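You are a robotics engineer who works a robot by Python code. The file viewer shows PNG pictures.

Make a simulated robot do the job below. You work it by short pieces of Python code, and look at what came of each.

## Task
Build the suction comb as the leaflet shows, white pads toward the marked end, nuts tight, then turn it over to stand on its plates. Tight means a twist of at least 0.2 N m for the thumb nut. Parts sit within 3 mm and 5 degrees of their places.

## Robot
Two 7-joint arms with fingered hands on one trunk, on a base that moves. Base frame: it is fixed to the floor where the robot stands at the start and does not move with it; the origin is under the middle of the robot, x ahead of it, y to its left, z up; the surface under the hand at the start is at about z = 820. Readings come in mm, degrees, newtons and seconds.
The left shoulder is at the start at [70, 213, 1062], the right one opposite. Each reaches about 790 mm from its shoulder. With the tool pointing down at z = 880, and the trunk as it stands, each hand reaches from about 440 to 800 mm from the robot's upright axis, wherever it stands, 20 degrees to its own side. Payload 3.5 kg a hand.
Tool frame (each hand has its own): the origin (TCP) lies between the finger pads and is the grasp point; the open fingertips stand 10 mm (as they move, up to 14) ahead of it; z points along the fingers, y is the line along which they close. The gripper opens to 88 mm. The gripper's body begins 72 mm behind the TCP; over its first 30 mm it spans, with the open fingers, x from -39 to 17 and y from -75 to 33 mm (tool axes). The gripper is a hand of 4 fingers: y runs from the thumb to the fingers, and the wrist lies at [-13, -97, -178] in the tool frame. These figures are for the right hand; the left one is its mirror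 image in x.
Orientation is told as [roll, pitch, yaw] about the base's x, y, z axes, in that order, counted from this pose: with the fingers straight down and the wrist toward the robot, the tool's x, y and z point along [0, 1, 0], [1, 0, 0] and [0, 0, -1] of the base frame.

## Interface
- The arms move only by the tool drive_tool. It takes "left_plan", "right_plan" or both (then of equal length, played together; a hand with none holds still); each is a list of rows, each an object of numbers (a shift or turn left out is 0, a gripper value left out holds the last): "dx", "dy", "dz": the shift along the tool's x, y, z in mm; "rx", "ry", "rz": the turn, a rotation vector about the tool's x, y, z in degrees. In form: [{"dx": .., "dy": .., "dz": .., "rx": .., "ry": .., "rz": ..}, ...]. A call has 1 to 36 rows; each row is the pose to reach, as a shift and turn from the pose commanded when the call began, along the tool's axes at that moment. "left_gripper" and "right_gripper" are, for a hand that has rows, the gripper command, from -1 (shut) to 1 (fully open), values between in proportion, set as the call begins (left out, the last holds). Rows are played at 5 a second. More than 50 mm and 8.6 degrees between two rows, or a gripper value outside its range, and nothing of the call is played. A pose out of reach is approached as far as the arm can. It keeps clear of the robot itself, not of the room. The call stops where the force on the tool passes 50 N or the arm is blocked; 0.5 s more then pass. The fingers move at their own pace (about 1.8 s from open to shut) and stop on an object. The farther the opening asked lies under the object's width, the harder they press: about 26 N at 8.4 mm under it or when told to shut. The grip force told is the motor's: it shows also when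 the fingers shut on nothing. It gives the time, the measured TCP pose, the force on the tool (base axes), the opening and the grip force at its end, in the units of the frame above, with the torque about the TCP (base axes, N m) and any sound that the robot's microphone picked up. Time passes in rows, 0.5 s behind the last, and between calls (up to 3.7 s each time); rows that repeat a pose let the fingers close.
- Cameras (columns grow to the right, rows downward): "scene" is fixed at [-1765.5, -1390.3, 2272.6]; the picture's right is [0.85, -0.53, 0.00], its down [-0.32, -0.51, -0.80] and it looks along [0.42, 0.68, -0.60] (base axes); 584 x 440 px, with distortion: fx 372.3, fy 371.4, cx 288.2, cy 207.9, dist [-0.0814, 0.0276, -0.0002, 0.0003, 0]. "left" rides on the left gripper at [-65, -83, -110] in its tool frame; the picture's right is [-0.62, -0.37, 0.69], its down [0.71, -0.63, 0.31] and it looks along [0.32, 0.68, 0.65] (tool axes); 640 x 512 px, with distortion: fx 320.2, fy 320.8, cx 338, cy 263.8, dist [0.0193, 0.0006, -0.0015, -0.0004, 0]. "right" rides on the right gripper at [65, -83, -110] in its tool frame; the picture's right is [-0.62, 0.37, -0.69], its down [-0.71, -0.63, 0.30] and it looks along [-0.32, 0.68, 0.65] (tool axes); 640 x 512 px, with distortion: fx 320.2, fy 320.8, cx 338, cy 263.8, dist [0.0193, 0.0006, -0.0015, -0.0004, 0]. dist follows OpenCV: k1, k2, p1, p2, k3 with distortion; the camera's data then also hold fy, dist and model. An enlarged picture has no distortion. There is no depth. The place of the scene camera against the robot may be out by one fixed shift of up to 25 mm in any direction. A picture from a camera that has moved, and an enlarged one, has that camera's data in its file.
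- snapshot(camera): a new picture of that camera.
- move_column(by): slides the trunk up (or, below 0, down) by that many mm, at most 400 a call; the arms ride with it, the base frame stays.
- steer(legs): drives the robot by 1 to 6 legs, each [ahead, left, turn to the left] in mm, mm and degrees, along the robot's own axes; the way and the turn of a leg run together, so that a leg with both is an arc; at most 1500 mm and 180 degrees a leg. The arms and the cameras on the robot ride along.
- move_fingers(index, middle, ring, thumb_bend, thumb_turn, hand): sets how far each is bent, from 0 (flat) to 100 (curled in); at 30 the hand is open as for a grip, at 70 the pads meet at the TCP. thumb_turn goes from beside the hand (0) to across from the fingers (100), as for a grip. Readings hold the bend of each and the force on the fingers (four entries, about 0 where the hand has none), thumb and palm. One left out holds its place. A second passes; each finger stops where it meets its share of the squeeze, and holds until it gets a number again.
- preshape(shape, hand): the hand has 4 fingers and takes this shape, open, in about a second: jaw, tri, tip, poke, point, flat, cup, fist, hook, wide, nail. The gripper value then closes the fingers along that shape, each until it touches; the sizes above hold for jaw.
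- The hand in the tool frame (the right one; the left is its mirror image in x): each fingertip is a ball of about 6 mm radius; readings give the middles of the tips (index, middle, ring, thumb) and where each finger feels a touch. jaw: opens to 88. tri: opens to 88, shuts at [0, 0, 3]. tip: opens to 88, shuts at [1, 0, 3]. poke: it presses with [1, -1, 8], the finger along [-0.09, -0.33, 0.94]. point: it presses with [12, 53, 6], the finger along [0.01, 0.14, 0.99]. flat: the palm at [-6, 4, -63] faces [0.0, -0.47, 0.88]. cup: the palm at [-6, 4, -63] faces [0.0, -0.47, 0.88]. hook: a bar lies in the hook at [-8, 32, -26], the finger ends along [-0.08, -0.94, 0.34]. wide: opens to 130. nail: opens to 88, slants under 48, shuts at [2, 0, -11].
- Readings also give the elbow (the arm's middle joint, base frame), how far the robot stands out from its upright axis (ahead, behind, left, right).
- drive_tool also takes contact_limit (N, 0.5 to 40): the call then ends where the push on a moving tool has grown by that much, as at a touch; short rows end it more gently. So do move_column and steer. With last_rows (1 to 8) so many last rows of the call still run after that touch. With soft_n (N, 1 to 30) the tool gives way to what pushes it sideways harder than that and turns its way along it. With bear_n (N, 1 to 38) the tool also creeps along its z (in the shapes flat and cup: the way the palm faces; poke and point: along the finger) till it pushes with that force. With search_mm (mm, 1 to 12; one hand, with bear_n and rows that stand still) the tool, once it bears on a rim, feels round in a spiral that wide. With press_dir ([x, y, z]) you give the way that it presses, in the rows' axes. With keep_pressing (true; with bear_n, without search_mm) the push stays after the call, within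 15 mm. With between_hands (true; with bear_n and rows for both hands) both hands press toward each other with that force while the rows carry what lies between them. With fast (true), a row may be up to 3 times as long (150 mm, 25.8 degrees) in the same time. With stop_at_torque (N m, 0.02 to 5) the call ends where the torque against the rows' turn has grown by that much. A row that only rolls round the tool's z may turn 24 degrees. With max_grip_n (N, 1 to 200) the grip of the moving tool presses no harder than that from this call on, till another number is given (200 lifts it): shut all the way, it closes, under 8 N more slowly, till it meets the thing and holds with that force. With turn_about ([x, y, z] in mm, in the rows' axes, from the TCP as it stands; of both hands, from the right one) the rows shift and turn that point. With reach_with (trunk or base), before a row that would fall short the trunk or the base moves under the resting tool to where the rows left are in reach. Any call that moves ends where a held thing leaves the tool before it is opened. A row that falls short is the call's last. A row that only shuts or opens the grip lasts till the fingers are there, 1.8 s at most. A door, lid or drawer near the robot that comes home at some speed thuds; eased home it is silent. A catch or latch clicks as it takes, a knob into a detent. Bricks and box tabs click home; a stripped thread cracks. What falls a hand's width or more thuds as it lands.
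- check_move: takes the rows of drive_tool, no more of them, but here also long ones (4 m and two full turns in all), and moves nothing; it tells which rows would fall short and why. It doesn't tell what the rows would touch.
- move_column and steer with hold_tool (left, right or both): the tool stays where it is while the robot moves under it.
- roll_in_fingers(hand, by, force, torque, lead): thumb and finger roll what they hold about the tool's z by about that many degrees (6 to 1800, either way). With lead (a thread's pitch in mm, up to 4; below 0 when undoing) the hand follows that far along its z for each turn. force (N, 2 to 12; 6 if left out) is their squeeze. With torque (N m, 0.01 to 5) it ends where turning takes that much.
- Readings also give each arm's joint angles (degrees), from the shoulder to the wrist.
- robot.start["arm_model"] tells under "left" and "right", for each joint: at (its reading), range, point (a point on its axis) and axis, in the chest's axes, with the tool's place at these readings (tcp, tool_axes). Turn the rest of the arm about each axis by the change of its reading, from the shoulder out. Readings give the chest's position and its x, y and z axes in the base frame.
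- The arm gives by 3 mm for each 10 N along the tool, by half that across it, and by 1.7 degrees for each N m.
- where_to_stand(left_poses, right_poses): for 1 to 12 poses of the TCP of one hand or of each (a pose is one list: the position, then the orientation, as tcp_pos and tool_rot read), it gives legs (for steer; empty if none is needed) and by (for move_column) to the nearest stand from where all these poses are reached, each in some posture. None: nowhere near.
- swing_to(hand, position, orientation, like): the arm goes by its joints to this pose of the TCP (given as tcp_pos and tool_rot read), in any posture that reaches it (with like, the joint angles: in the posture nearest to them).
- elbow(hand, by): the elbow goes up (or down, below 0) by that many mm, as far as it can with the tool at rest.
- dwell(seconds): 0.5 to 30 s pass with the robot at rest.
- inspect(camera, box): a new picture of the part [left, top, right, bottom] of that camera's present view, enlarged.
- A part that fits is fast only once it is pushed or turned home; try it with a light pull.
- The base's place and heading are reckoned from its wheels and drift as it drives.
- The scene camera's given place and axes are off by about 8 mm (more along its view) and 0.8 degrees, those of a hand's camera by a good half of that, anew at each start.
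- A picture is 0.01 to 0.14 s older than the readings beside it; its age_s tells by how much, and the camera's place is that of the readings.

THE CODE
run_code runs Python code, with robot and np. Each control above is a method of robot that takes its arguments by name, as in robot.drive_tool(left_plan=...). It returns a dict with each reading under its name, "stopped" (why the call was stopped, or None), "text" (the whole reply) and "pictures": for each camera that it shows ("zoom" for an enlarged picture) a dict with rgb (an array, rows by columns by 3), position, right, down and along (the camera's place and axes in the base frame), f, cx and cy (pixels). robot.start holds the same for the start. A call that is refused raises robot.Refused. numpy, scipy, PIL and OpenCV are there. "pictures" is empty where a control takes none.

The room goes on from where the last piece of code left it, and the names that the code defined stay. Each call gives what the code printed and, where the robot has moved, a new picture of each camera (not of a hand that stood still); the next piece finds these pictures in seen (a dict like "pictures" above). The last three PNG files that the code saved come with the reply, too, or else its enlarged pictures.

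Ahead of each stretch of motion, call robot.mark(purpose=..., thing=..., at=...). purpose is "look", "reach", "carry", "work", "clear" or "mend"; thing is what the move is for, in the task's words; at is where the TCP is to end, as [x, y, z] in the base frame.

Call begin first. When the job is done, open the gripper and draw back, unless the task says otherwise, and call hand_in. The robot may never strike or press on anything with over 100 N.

Request:
begin()

```text
The code runs in /workdir/runs/start0.
time_s: 0.0
left_tcp_pos: [452.6, 334.1, 1055.1]
left_tool_rot: [-0.1, 0.1, 0.0]
left_wrist_force: [0.1, -0.1, -0.3]
left_torque: [-0.01, 0.01, 0.02]
left_opening: 87.7
left_finger_force: 0.1
left_shape: jaw
left_bend: [30.0, 30.0, 30.0, 30.0, 97.0]
left_finger forces: [0.1, 0.0, 0.1, 0.0, 0.1, 0.0]
left_fingertips: [[-5.4, 49.3, 1.8], [8.9, 50.1, 2.9], [22.5, 49.8, -0.5], [0.0, -50.5, 1.1]]
left_joint angles: [169.9, -7.8, -41.7, 116.0, -37.2, -23.1, -10.5]
left_elbow: [142.7, 192.7, 1346.6]
right_tcp_pos: [559.9, -41.1, 1085.2]
right_tool_rot: [0.0, 0.1, -0.1]
right_wrist_force: [0.0, -0.1, -0.7]
right_torque: [-0.01, 0.03, 0.03]
right_opening: 87.5
right_finger_force: 0.0
right_shape: jaw
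right_bend: [30.0, 30.0, 30.0, 30.0, 97.0]
right_finger forces: [0.1, 0.0, 0.1, 0.1, 0.0, 0.0]
right_fingertips: [[4.4, 49.1, 2.1], [-9.3, 50.3, 3.3], [-22.3, 50.3, 0.0], [-0.6, -50.1, 1.4]]
right_joint angles: [152.6, 0.4, 42.3, 82.7, 45.2, -30.7, -6.2]
right_elbow: [223.6, -195.0, 1315.6]
trunk travel left (down, up): [-625.0, 215.0]
robot x, y, heading: [0.9, 0.5, -0.2]
stands out: [624.0, 265.0, 389.0, 278.0]
chest position: [3.5, 0.6, 1061.7]
chest axes: [[1.0, 0.0, -0.0026], [0.0, 1.0, -0.0007], [0.0026, 0.0007, 1.0]]
at 0 s; pictures: scene, right, left
```

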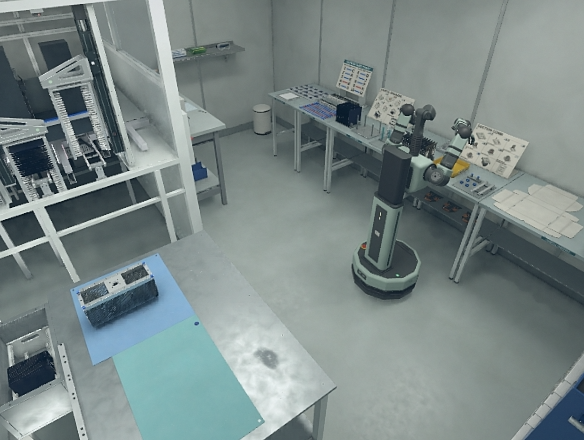

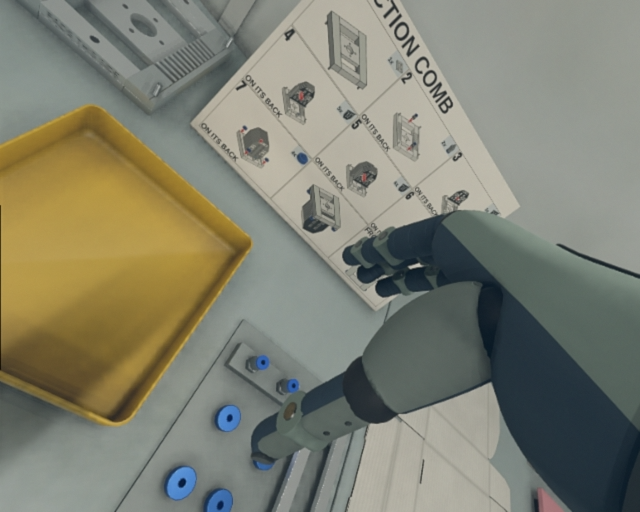

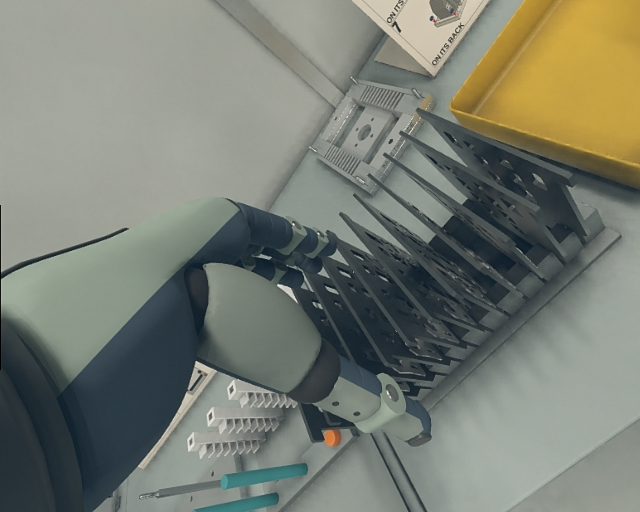

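```python
import numpy as np, cv2, json
from PIL import Image
print(robot.start.keys())
print(robot.start['arm_model'])
for k,v in robot.start['pictures'].items():
    print(k,{a:(b if a!='rgb' else b.shape) for a,b in v.items()})
r=robot.inspect(camera='right',box=[190,0,530,310])
Image.fromarray(r['pictures']['zoom']['rgb']).save('a.png')
print({a:(b if a!='rgb' else b.shape) for a,b in r['pictures']['zoom'].items()})
r=robot.inspect(camera='scene',box=[370,80,550,220])
Image.fromarray(r['pictures']['zoom']['rgb']).save('b.png')
r=robot.inspect(camera='scene',box=[455,115,535,185])
Image.fromarray(r['pictures']['zoom']['rgb']).save('c.png')
```

```text
dict_keys(['stopped', 'text', 'time_s', 'left_tcp_pos', 'left_tool_rot', 'left_wrist_force', 'left_torque', 'left_opening', 'left_finger_force', 'left_shape', 'left_bend', 'left_finger forces', 'left_fingertips', 'left_joint angles', 'left_elbow', 'right_tcp_pos', 'right_tool_rot', 'right_wrist_force', 'right_torque', 'right_opening', 'right_finger_force', 'right_shape', 'right_bend', 'right_finger forces', 'right_fingertips', 'right_joint angles', 'right_elbow', 'trunk travel left (down, up)', 'robot x, y, heading', 'stands out', 'chest position', 'chest axes', 'pictures', 'arm_model'])
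{'left': {'at': [169.91, -7.81, -41.69, 116.02, -37.24, -23.07, -10.46], 'range': [[-66.0, 170.0], [-23.0, 147.0], [-147.0, 147.0], [2.0, 144.0], [-84.0, 84.0], [-115.0, 115.0], [-172.0, 172.0]], 'point': [[67.2, 144.7, 0.4], [67.2, 212.1, 0.5], [82.3, 200.1, 86.9], [139.4, 190.9, 287.3], [286.3, 340.2, 209.4], [348.8, 345.4, 173.3], [382.1, 345.4, 129.6]], 'axis': [[0.0, -1.0, -0.0007], [-0.985, -0.0001, 0.1726], [-0.171, 0.1366, -0.9758], [-0.6376, 0.7397, 0.2153], [0.4832, 0.1663, 0.8596], [0.1446, -0.9835, 0.109], [-0.6051, -0.0007, 0.7961]], 'slides': [False, False, False, False, False, False, False], 'tcp': [446.4, 332.9, -4.1], 'tool_axes': [[-0.0001, 1.0, 0.0008], [1.0, 0.0001, 0.0042], [0.0042, 0.0008, -1.0]]}, 'right': {'at': [152.56, 0.4, 42.28, 82.71, 45.15, -30.74, -6.15], 'range': [[-66.0, 170.0], [-23.0, 147.0], [-147.0, 147.0], [2.0, 144.0], [-84.0, 84.0], [-115.0, 115.0], [-172.0, 172.0]], 'point': [[67.2, -146.1, 0.2], [67.2, -213.6, 0.2], [107.8, -214.3, 78.9], [221.6, -196.4, 252.8], [390.2, -51.4, 230.9], [457.0, -55.3, 203.7], [490.3, -55.2, 159.9]], 'axis': [[0.0, -1.0, -0.0007], [0.8887, 0.0003, -0.4584], [0.4584, -0.0075, 0.8887], [-0.5956, 0.7396, 0.3135], [-0.371, 0.0929, -0.924], [-0.0851, -0.9942, -0.0657], [0.6051, 0.0008, -0.7961]], 'slides': [False, False, False, False, False, False, False], 'tcp': [554.6, -42.5, 26.3], 'tool_axes': [[-0.0002, 1.0, 0.0009], [1.0, 0.0002, 0.0041], [0.0041, 0.0009, -1.0]]}}
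scene {'position': array([-1765.5, -1390.3,  2272.6]), 'right': array([ 0.8499, -0.5269,  0.    ]), 'down': array([-0.3154, -0.5088, -0.801 ]), 'along': array([ 0.4221,  0.6808, -0.5986]), 'f': 372.3, 'cx': 288.2, 'cy': 207.9, 'fy': 371.4, 'dist': array([-0.0814,  0.0276, -0.0002,  0.0003,  0.    ]), 'model': 'radial', 'age_s': 0.036, 'rgb': (440, 584, 3)}
right {'position': array([ 478.8,   24.9, 1194.4]), 'right': array([ 0.3693, -0.6186,  0.6936]), 'down': array([-0.6302, -0.7152, -0.3024]), 'along': array([ 0.683 , -0.3255, -0.6539]), 'f': 320.2, 'cx': 338.0, 'cy': 263.8, 'fy': 320.8, 'dist': array([ 0.0193,  0.0006, -0.0015, -0.0004,  0.    ]), 'model': 'radial', 'age_s': 0.048, 'rgb': (512, 640, 3)}
left {'position': array([ 369.7,  269.7, 1164.5]), 'right': array([-0.3696, -0.62  , -0.692 ]), 'down': array([-0.6302,  0.7146, -0.3037]), 'along': array([ 0.6828,  0.3239, -0.6549]), 'f': 320.2, 'cx': 338.0, 'cy': 263.8, 'fy': 320.8, 'dist': array([ 0.0193,  0.0006, -0.0015, -0.0004,  0.    ]), 'model': 'radial', 'age_s': 0.017, 'rgb': (512, 640, 3)}
{'position': array([ 478.8,   24.9, 1194.4]), 'right': array([ 0.3693, -0.6186,  0.6936]), 'down': array([-0.6302, -0.7152, -0.3024]), 'along': array([ 0.683 , -0.3255, -0.6539]), 'f': 537.2, 'cx': 283.4, 'cy': 434.5, 'age_s': 0.048, 'rgb': (512, 640, 3)}
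at 0 s; pictures: a.png, b.png, c.png
```

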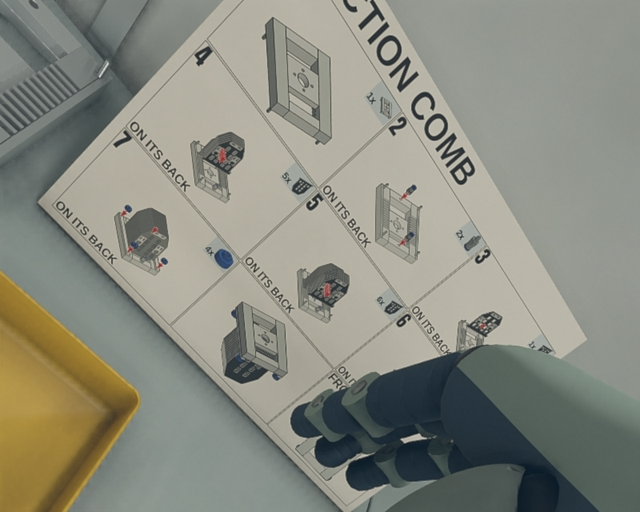

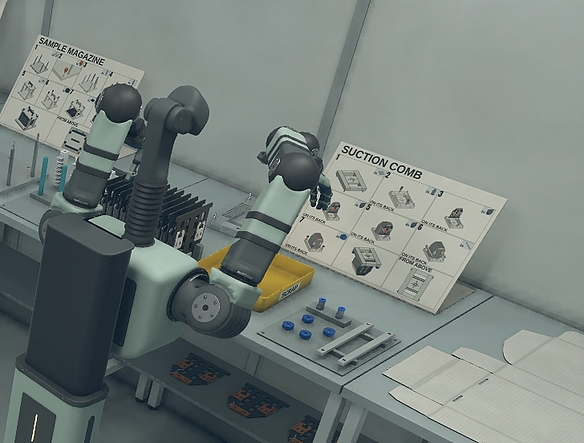

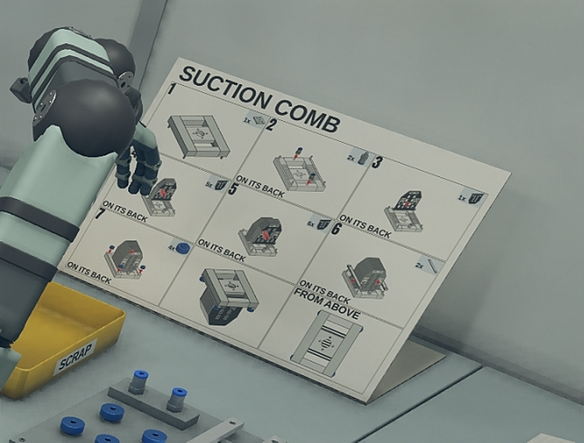

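```python
from scipy.spatial.transform import Rotation as Rot
def zoom(cam,box):
    return robot.inspect(camera=cam,box=[int(round(b)) for b in box])['pictures']['zoom']
def Rcam(p): return np.array([p['right'],p['down'],p['along']]).T
def Kof(p): return np.array([[p['f'],0,p['cx']],[0,p.get('fy',p['f']),p['cy']],[0,0,1.]])
def ray(p,u,v):
    d=p.get('dist',None)
    if d is not None:
        xy=cv2.undistortPoints(np.array([[[u,v]]],float),Kof(p),np.array(d,float))[0,0]
    else: xy=[(u-p['cx'])/p['f'],(v-p['cy'])/p['f']]
    r=Rcam(p)@np.array([xy[0],xy[1],1]);return r/np.linalg.norm(r)
def proj(p,X):
    X=np.atleast_2d(np.array(X,float)); c=(X-p['position'])@Rcam(p)
    d=p.get('dist',None)
    uv,_=cv2.projectPoints(c.reshape(-1,1,3),np.zeros(3),np.zeros(3),Kof(p),np.array(d,float) if d is not None else np.zeros(5))
    return uv.reshape(-1,2).squeeze()
def onz(p,u,v,z):
    r=ray(p,u,v);t=(z-p['position'][2])/r[2];return p['position']+t*r
def tri(obs):
    A=np.zeros((3,3));b=np.zeros(3)
    for p,u,v in obs:
        r=ray(p,u,v);M=np.eye(3)-np.outer(r,r);A+=M;b+=M@p['position']
    X=np.linalg.solve(A,b)
    return X,[float(np.linalg.norm(np.cross(ray(p,u,v),X-p['position']))) for p,u,v in obs]
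def upright(p,size=(900,900),scale=1.0,up=(0,0,1)):
    h,w=p['rgb'].shape[:2]
    a=ray(p,w/2,h/2); rt=np.cross(a,np.array(up,float));rt/=np.linalg.norm(rt);dn=np.cross(a,rt)
    c=(Rcam(p).T@a)[2]
    q=dict(position=p['position'],right=rt,down=dn,along=a,f=p['f']*scale/c**1.5,cx=size[0]/2,cy=size[1]/2)
    H=Kof(q)@Rcam(q).T@Rcam(p)@np.linalg.inv(Kof(p))
    im=p['rgb']
    if p.get('dist') is not None: im=cv2.undistort(im,Kof(p),np.array(p['dist'],float))
    q['rgb']=cv2.warpPerspective(im,H,size,flags=cv2.INTER_CUBIC)
    return q
def save(p,n): Image.fromarray(p['rgb'] if isinstance(p,dict) else p).save(n)
def zc(cam,u,v,w):
    return zoom(cam,[u-w/2,v-w*0.4,u+w/2,v+w*0.4])
ims=[]
for (u,v) in [(350,50),(412,135),(305,100),(365,178),(255,147),(322,208)]:
    ims.append(upright(zc('right',u,v,108),size=(700,600),scale=1.2)['rgb'])
save(np.hstack(ims[0:2]),'a.png');save(np.hstack(ims[2:4]),'b.png');save(np.hstack(ims[4:6]),'c.png')
```

```text
at 0 s; pictures: a.png, b.png, c.png
```

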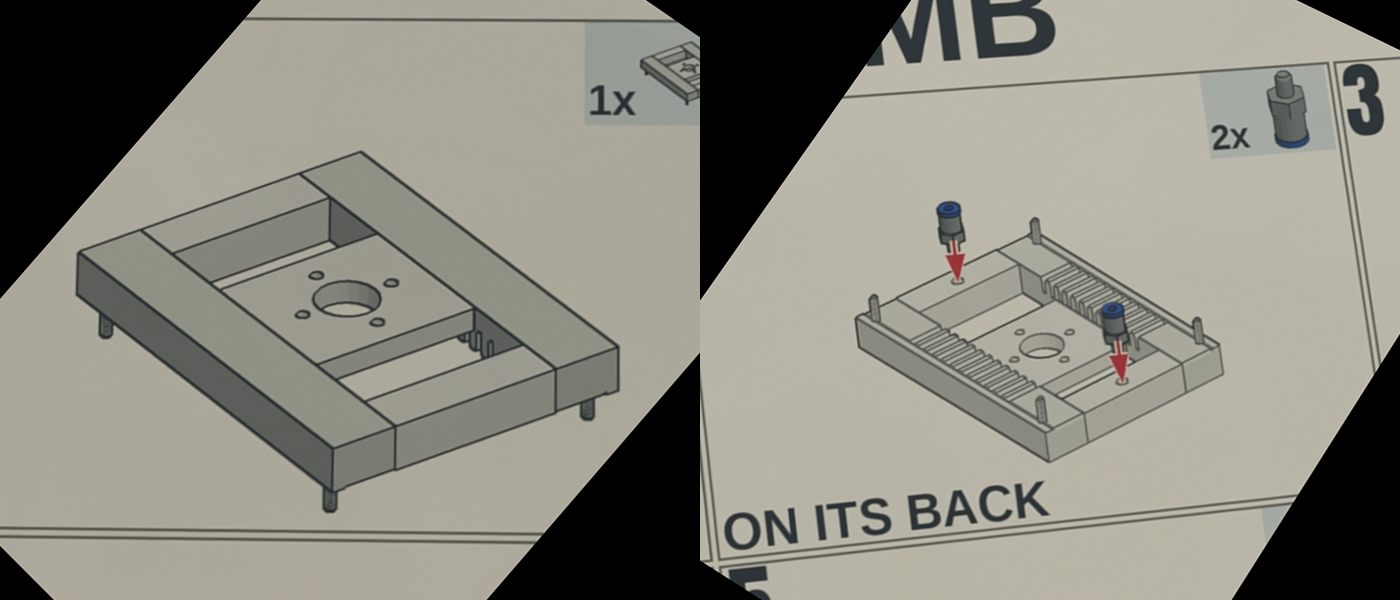

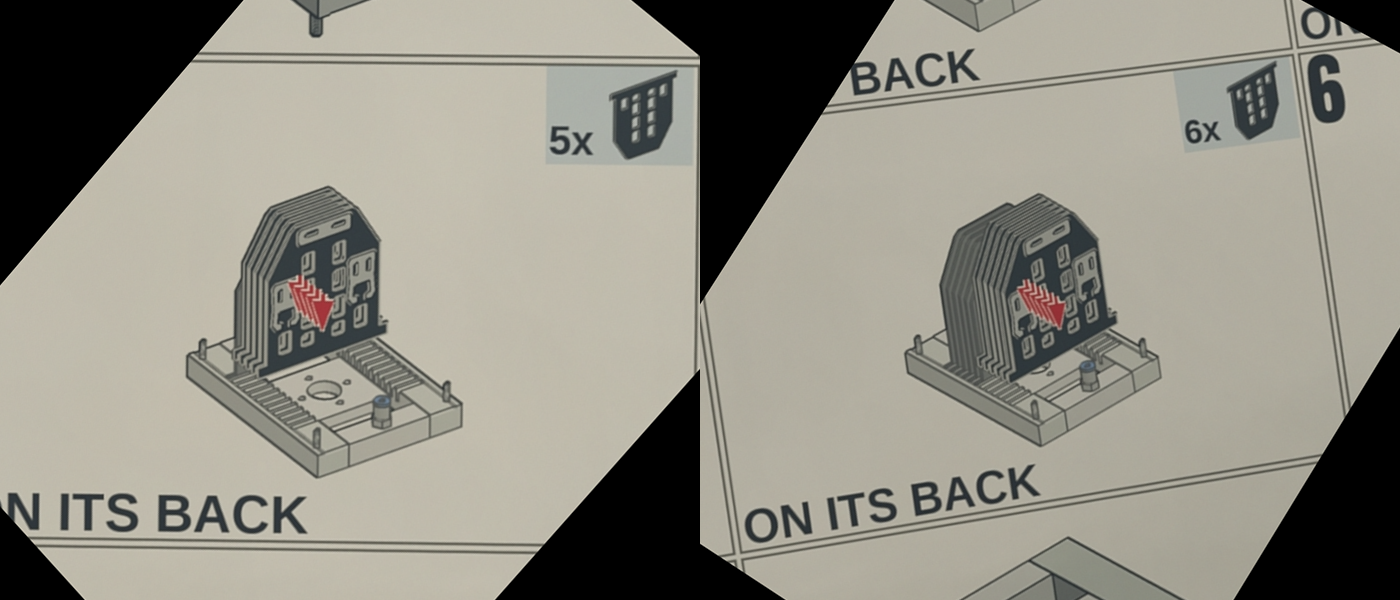

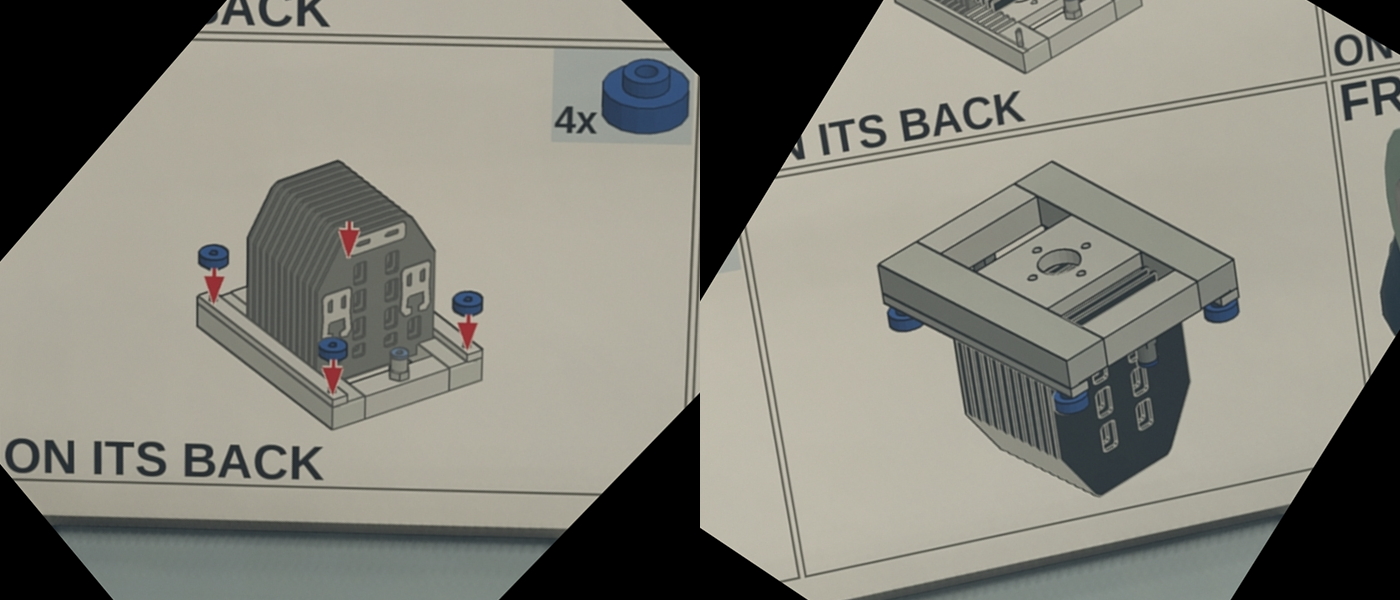

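```python
L1=zc('left',372,135,170); L2=zc('left',470,250,330); R1=zc('right',240,430,210)
L1u=upright(L1,size=(1000,800),scale=1.3);L2u=upright(L2,size=(1200,900),scale=1.4);R1u=upright(R1,size=(1000,900),scale=1.3)
save(L1u,'a.png');save(L2u,'b.png');save(R1u,'c.png')
```

```text
Traceback (most recent call last):
  File "code3", line 2, in <module>
    L1=zc('left',372,135,170); L2=zc('left',470,250,330); R1=zc('right',240,430,210)
                                                             ~~^^^^^^^^^^^^^^^^^^^^^
  File "code2", line 38, in zc
    return zoom(cam,[u-w/2,v-w*0.4,u+w/2,v+w*0.4])
  File "code2", line 4, in zoom
    return robot.inspect(camera=cam,box=[int(round(b)) for b in box])['pictures']['zoom']
           ~~~~~~~~~~~~~^^^^^^^^^^^^^^^^^^^^^^^^^^^^^^^^^^^^^^^^^^^^^
Refused: 514 is not a number from 0 to 512
at 0 s; pictures: 011_zoom.png, 012_zoom.png
```

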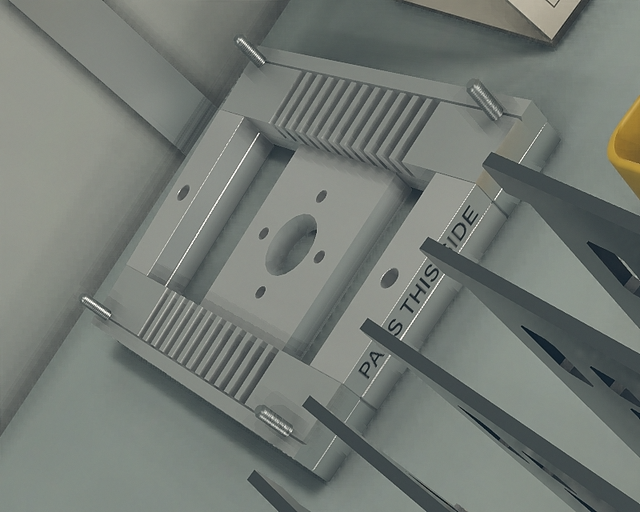

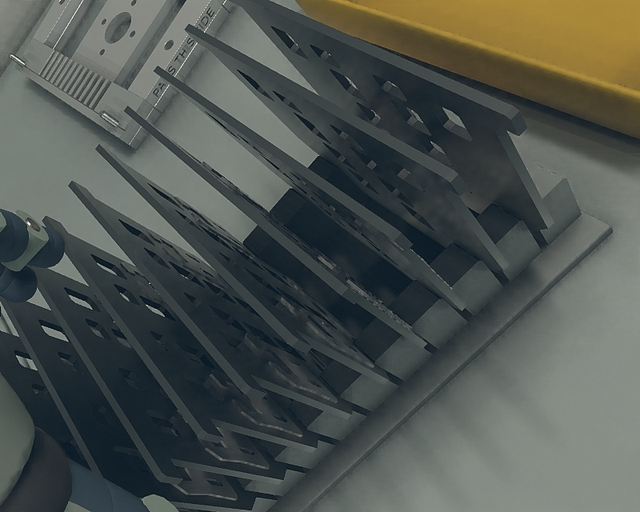

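```python
S1=zc('scene',475,188,60); S2=zc('scene',425,148,70); S3=zc('scene',505,158,50)
for s,n in zip((S1,S2,S3),'abc'): save(cv2.resize(s['rgb'],None,fx=1.8,fy=1.8,interpolation=cv2.INTER_CUBIC),n+'.png')
```

```text
at 0 s; pictures: a.png, b.png, c.png
```

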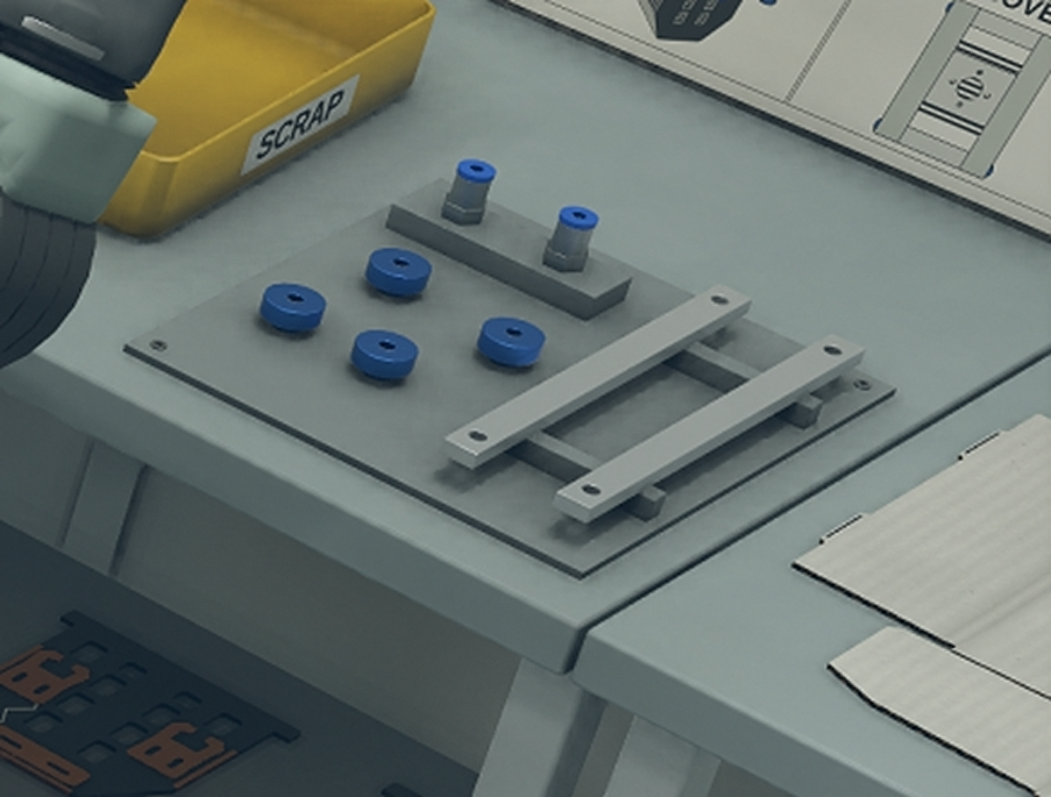

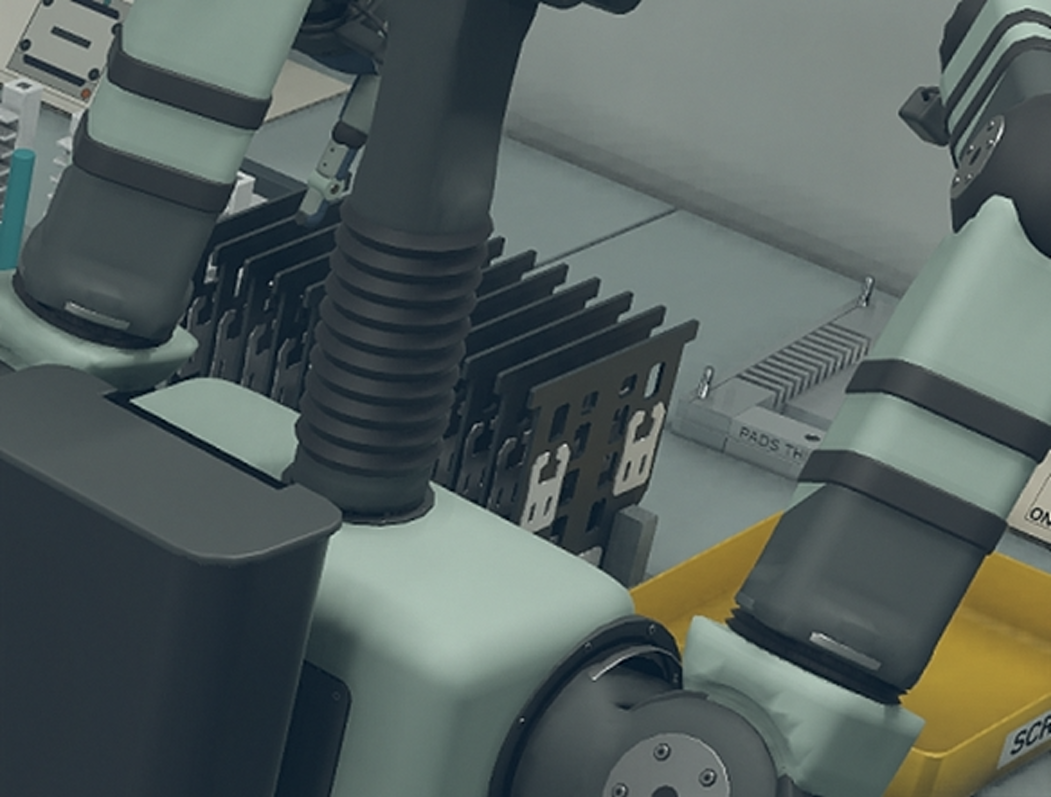

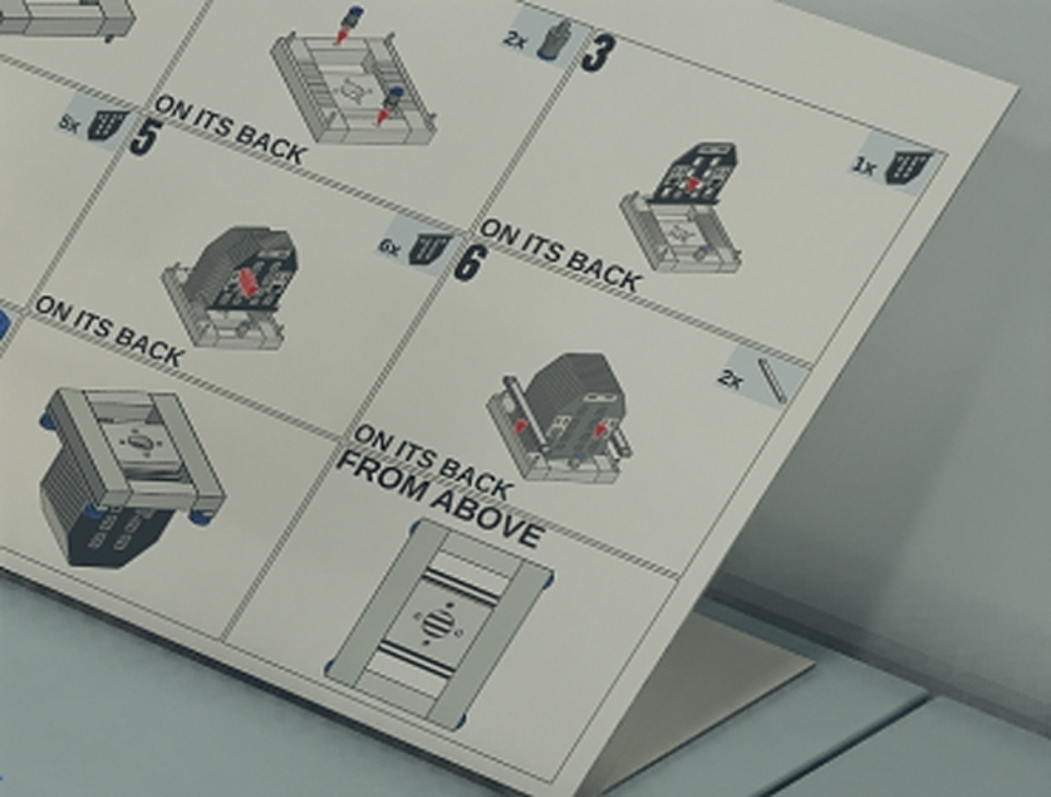

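```python
def zc(cam,u,v,w):
    W,H=(584,440) if cam=='scene' else (640,512)
    h=w*H/W
    u=min(max(u,w/2),W-w/2);v=min(max(v,h/2),H-h/2)
    return zoom(cam,[u-w/2,v-h/2,u+w/2,v+h/2])
R1=zc('right',240,430,240)
L1u=upright(L1,size=(1000,800),scale=1.3);L2u=upright(L2,size=(1200,900),scale=1.4);R1u=upright(R1,size=(1000,900),scale=1.3)
Lf=upright(robot.start['pictures']['left'],size=(1300,1100),scale=2)
save(Lf,'a.png');save(L2u,'b.png');save(R1u,'c.png')
```

```text
at 0 s; pictures: a.png, b.png, c.png
```

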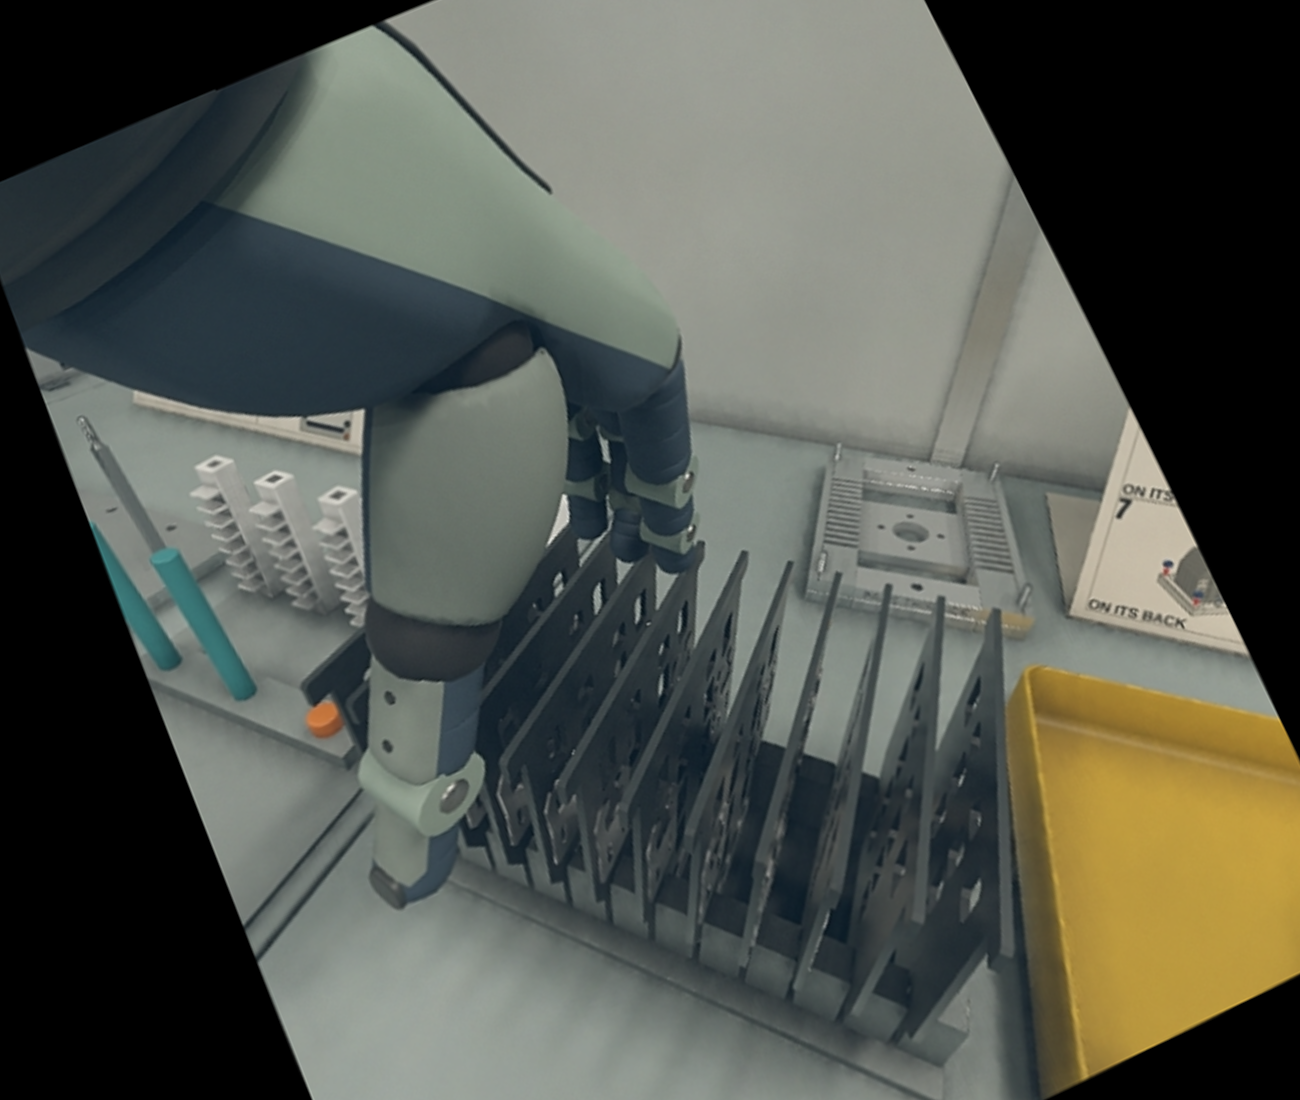

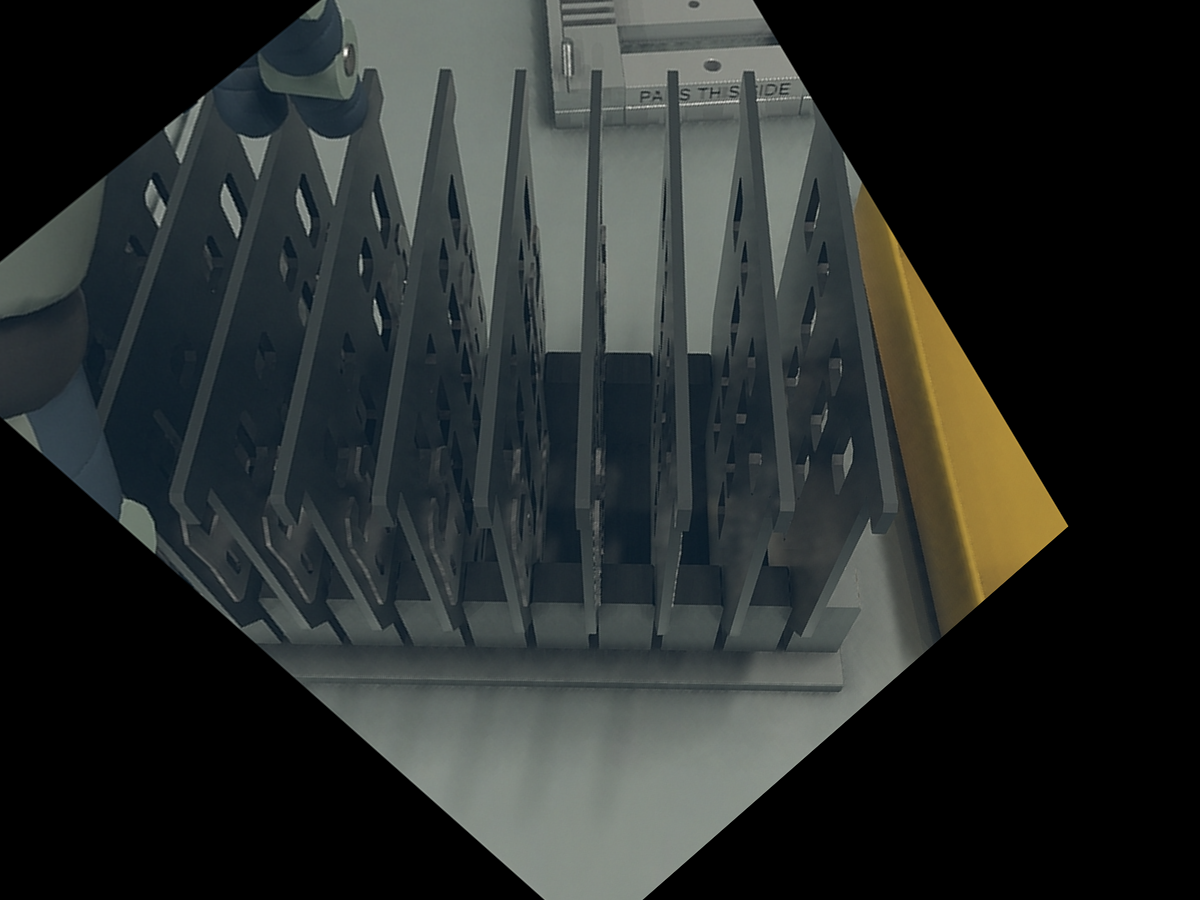

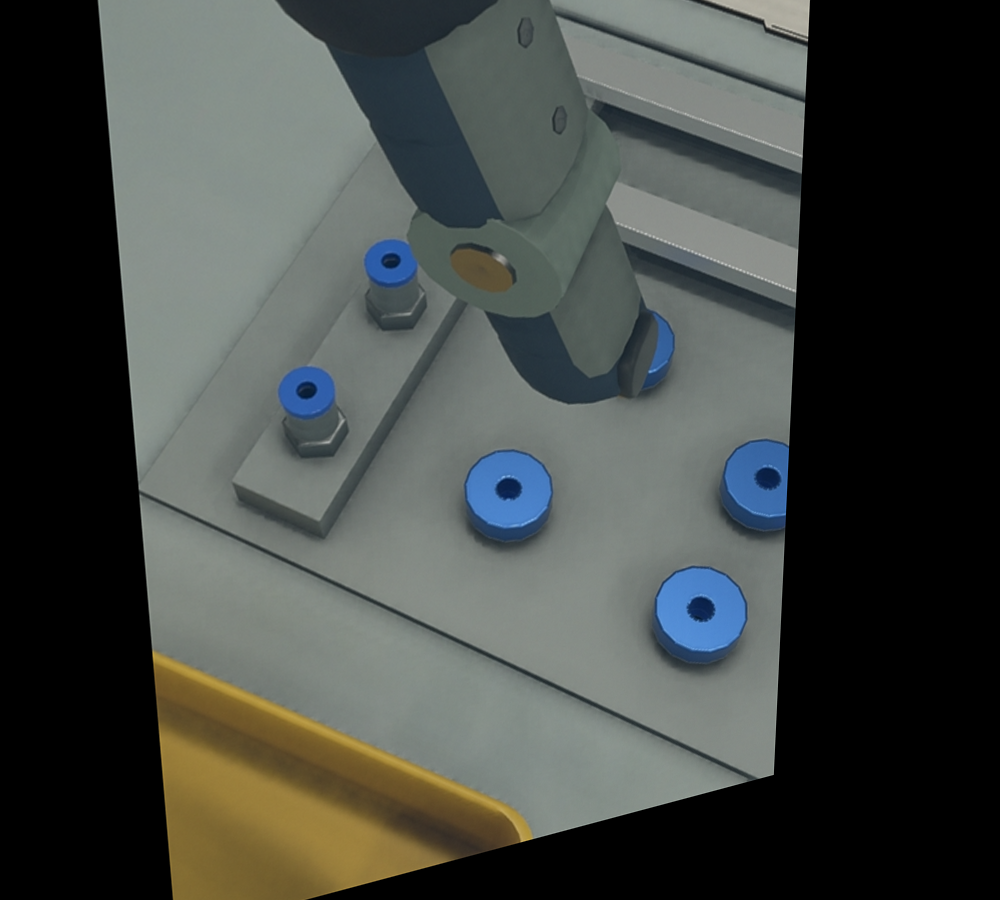

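```python
Rb=zc('right',130,55,230); Lb=zc('left',372,135,150); Sb=zc('scene',443,145,40)
def big(p,s):
    q=dict(p);q['rgb']=cv2.resize(p['rgb'],None,fx=s,fy=s,interpolation=cv2.INTER_CUBIC)
    q['f']=p['f']*s;q['cx']=(p['cx']+.5)*s-.5;q['cy']=(p['cy']+.5)*s-.5
    if 'fy' in p:q['fy']=p['fy']*s
    return q
Rb2=big(Rb,2);Lb2=big(Lb,2);Sb2=big(Sb,2)
save(Rb2,'a.png');save(Lb2,'b.png');save(Sb2,'c.png')
```

```text
at 0 s; pictures: a.png, b.png, c.png
```

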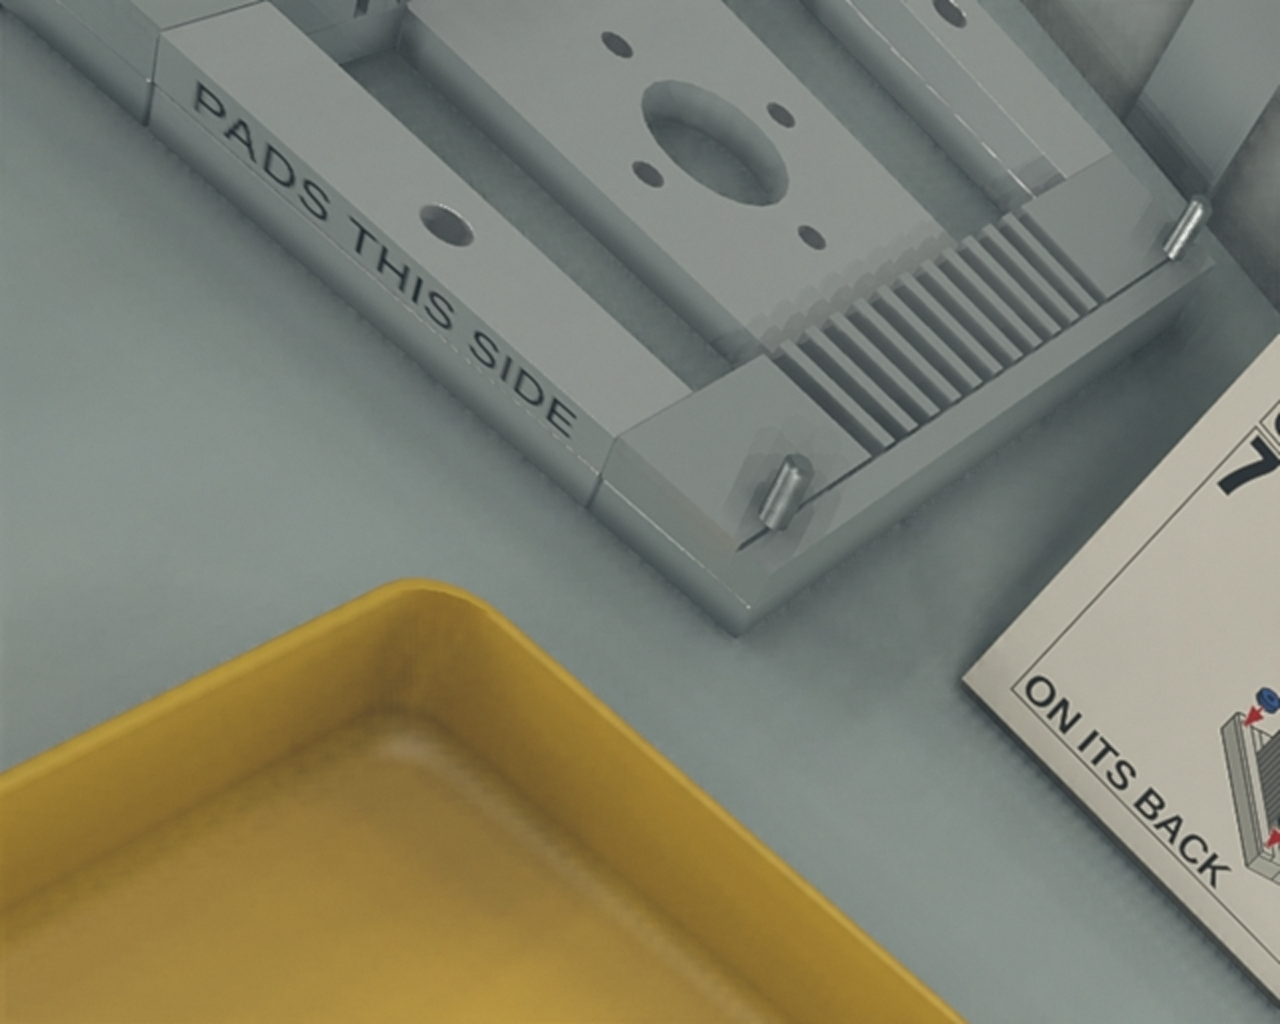

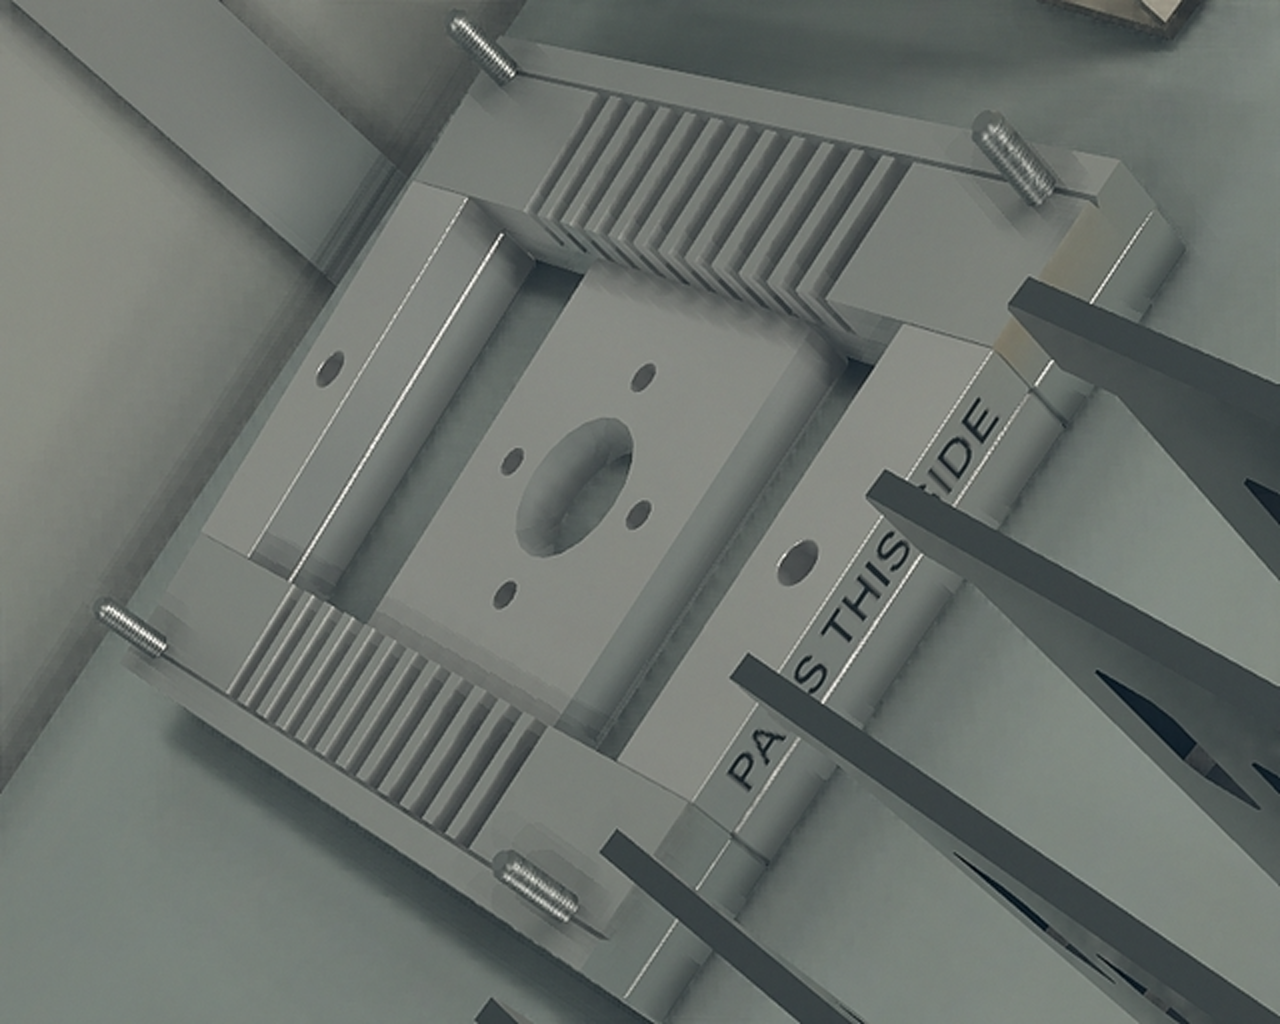

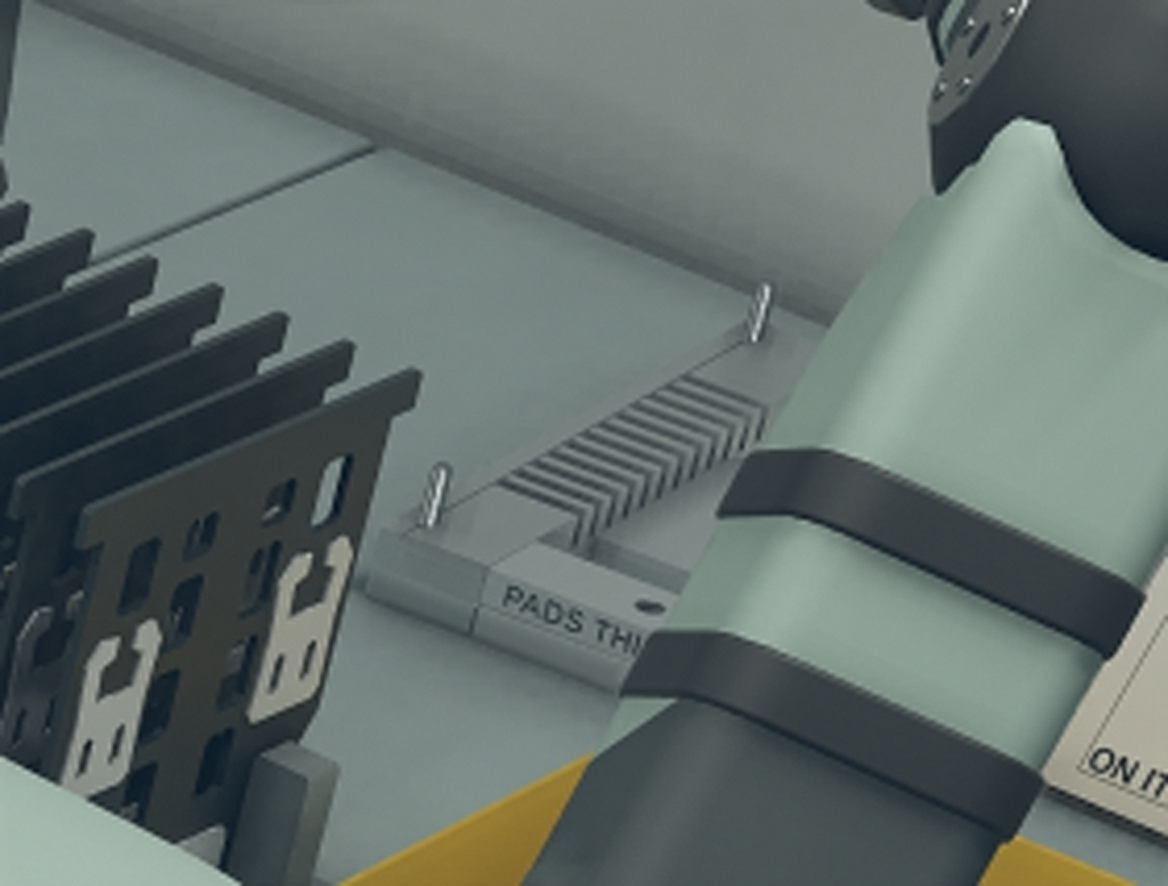

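```python
np.set_printoptions(precision=1,suppress=True)
pairs={'holeN':((446,225),(797,562)),'holeF':((950,11),(330,369)),
'h1':((617,44),(505,595)),'h2':((648,174),(638,515)),'h3':((812,237),(643,377)),'h4':((780,115),(512,461)),
'studNRtop':((798,461),(987,122)),'studFRtop':((1199,203),(457,19)),
'cornNRbot':((738,635),(1185,245)),'cornNRmid':((750,608),(1150,212)),'seamNRtop':((617,440),(996,349)),'seamNLtop':((162,36),(695,803)),'seamNRbot':((586,505),(1068,428)),'seamNLbot':((147,124),(768,862)),
'leaf':((963,679),(1168,37)),'slot1in':((765,355),(828,299)),'slot1out':((872,458),(915,163))}
for k,(a,b) in pairs.items():
    X,e=tri([(Rb2,*a),(Lb2,*b)]);print(k,X,np.round(e,1))
for k,b,z in [('studNLtop',(507,862),858),('studFLtop',(105,607),858)]:
    print(k,onz(Lb2,*b,z))
```

```text
holeN [776.7 246.  854.8] [1.6 1.6]
holeF [949.8 273.1 856. ] [1.5 1.5]
h1 [859.6 283.4 843.9] [1.5 1.5]
h2 [840.1 256.  843.6] [1.6 1.6]
h3 [867.3 235.7 844.1] [1.5 1.5]
h4 [886.5 263.2 844.4] [1.7 1.7]
studNRtop [786.9 177.3 873.4] [1.1 1.1]
studFRtop [958.1 204.5 874.7] [1.4 1.4]
cornNRbot [777.5 167.8 832.8] [1.2 1.2]
cornNRmid [778.1 168.4 842. ] [1.7 1.7]
seamNRtop [772.2 201.  853.9] [1.5 1.5]
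seamNLtop [758.2 286.8 853.5] [1.5 1.5]
seamNRbot [771.2 201.3 832.7] [0.8 0.8]
seamNLbot [757.4 286.8 833.1] [1.3 1.3]
leaf [817.2 139.9 833.8] [0.8 0.8]
slot1in [819.1 208.3 854.4] [1.3 1.3]
slot1out [823.2 182.2 854.5] [1.5 1.5]
studNLtop [786.4 317.3 858. ]
studFLtop [970.3 345.7 858. ]
at 0 s; pictures: none, as the robot has not moved
```

```python
La=big(zc('left',500,170,200),2); Lc=big(zc('left',380,320,220),2); Sa=big(zc('scene',420,148,48),2)
save(La,'a.png');save(Lc,'b.png');save(Sa,'c.png')
```

```text
at 0 s; pictures: a.png, b.png, c.png
```

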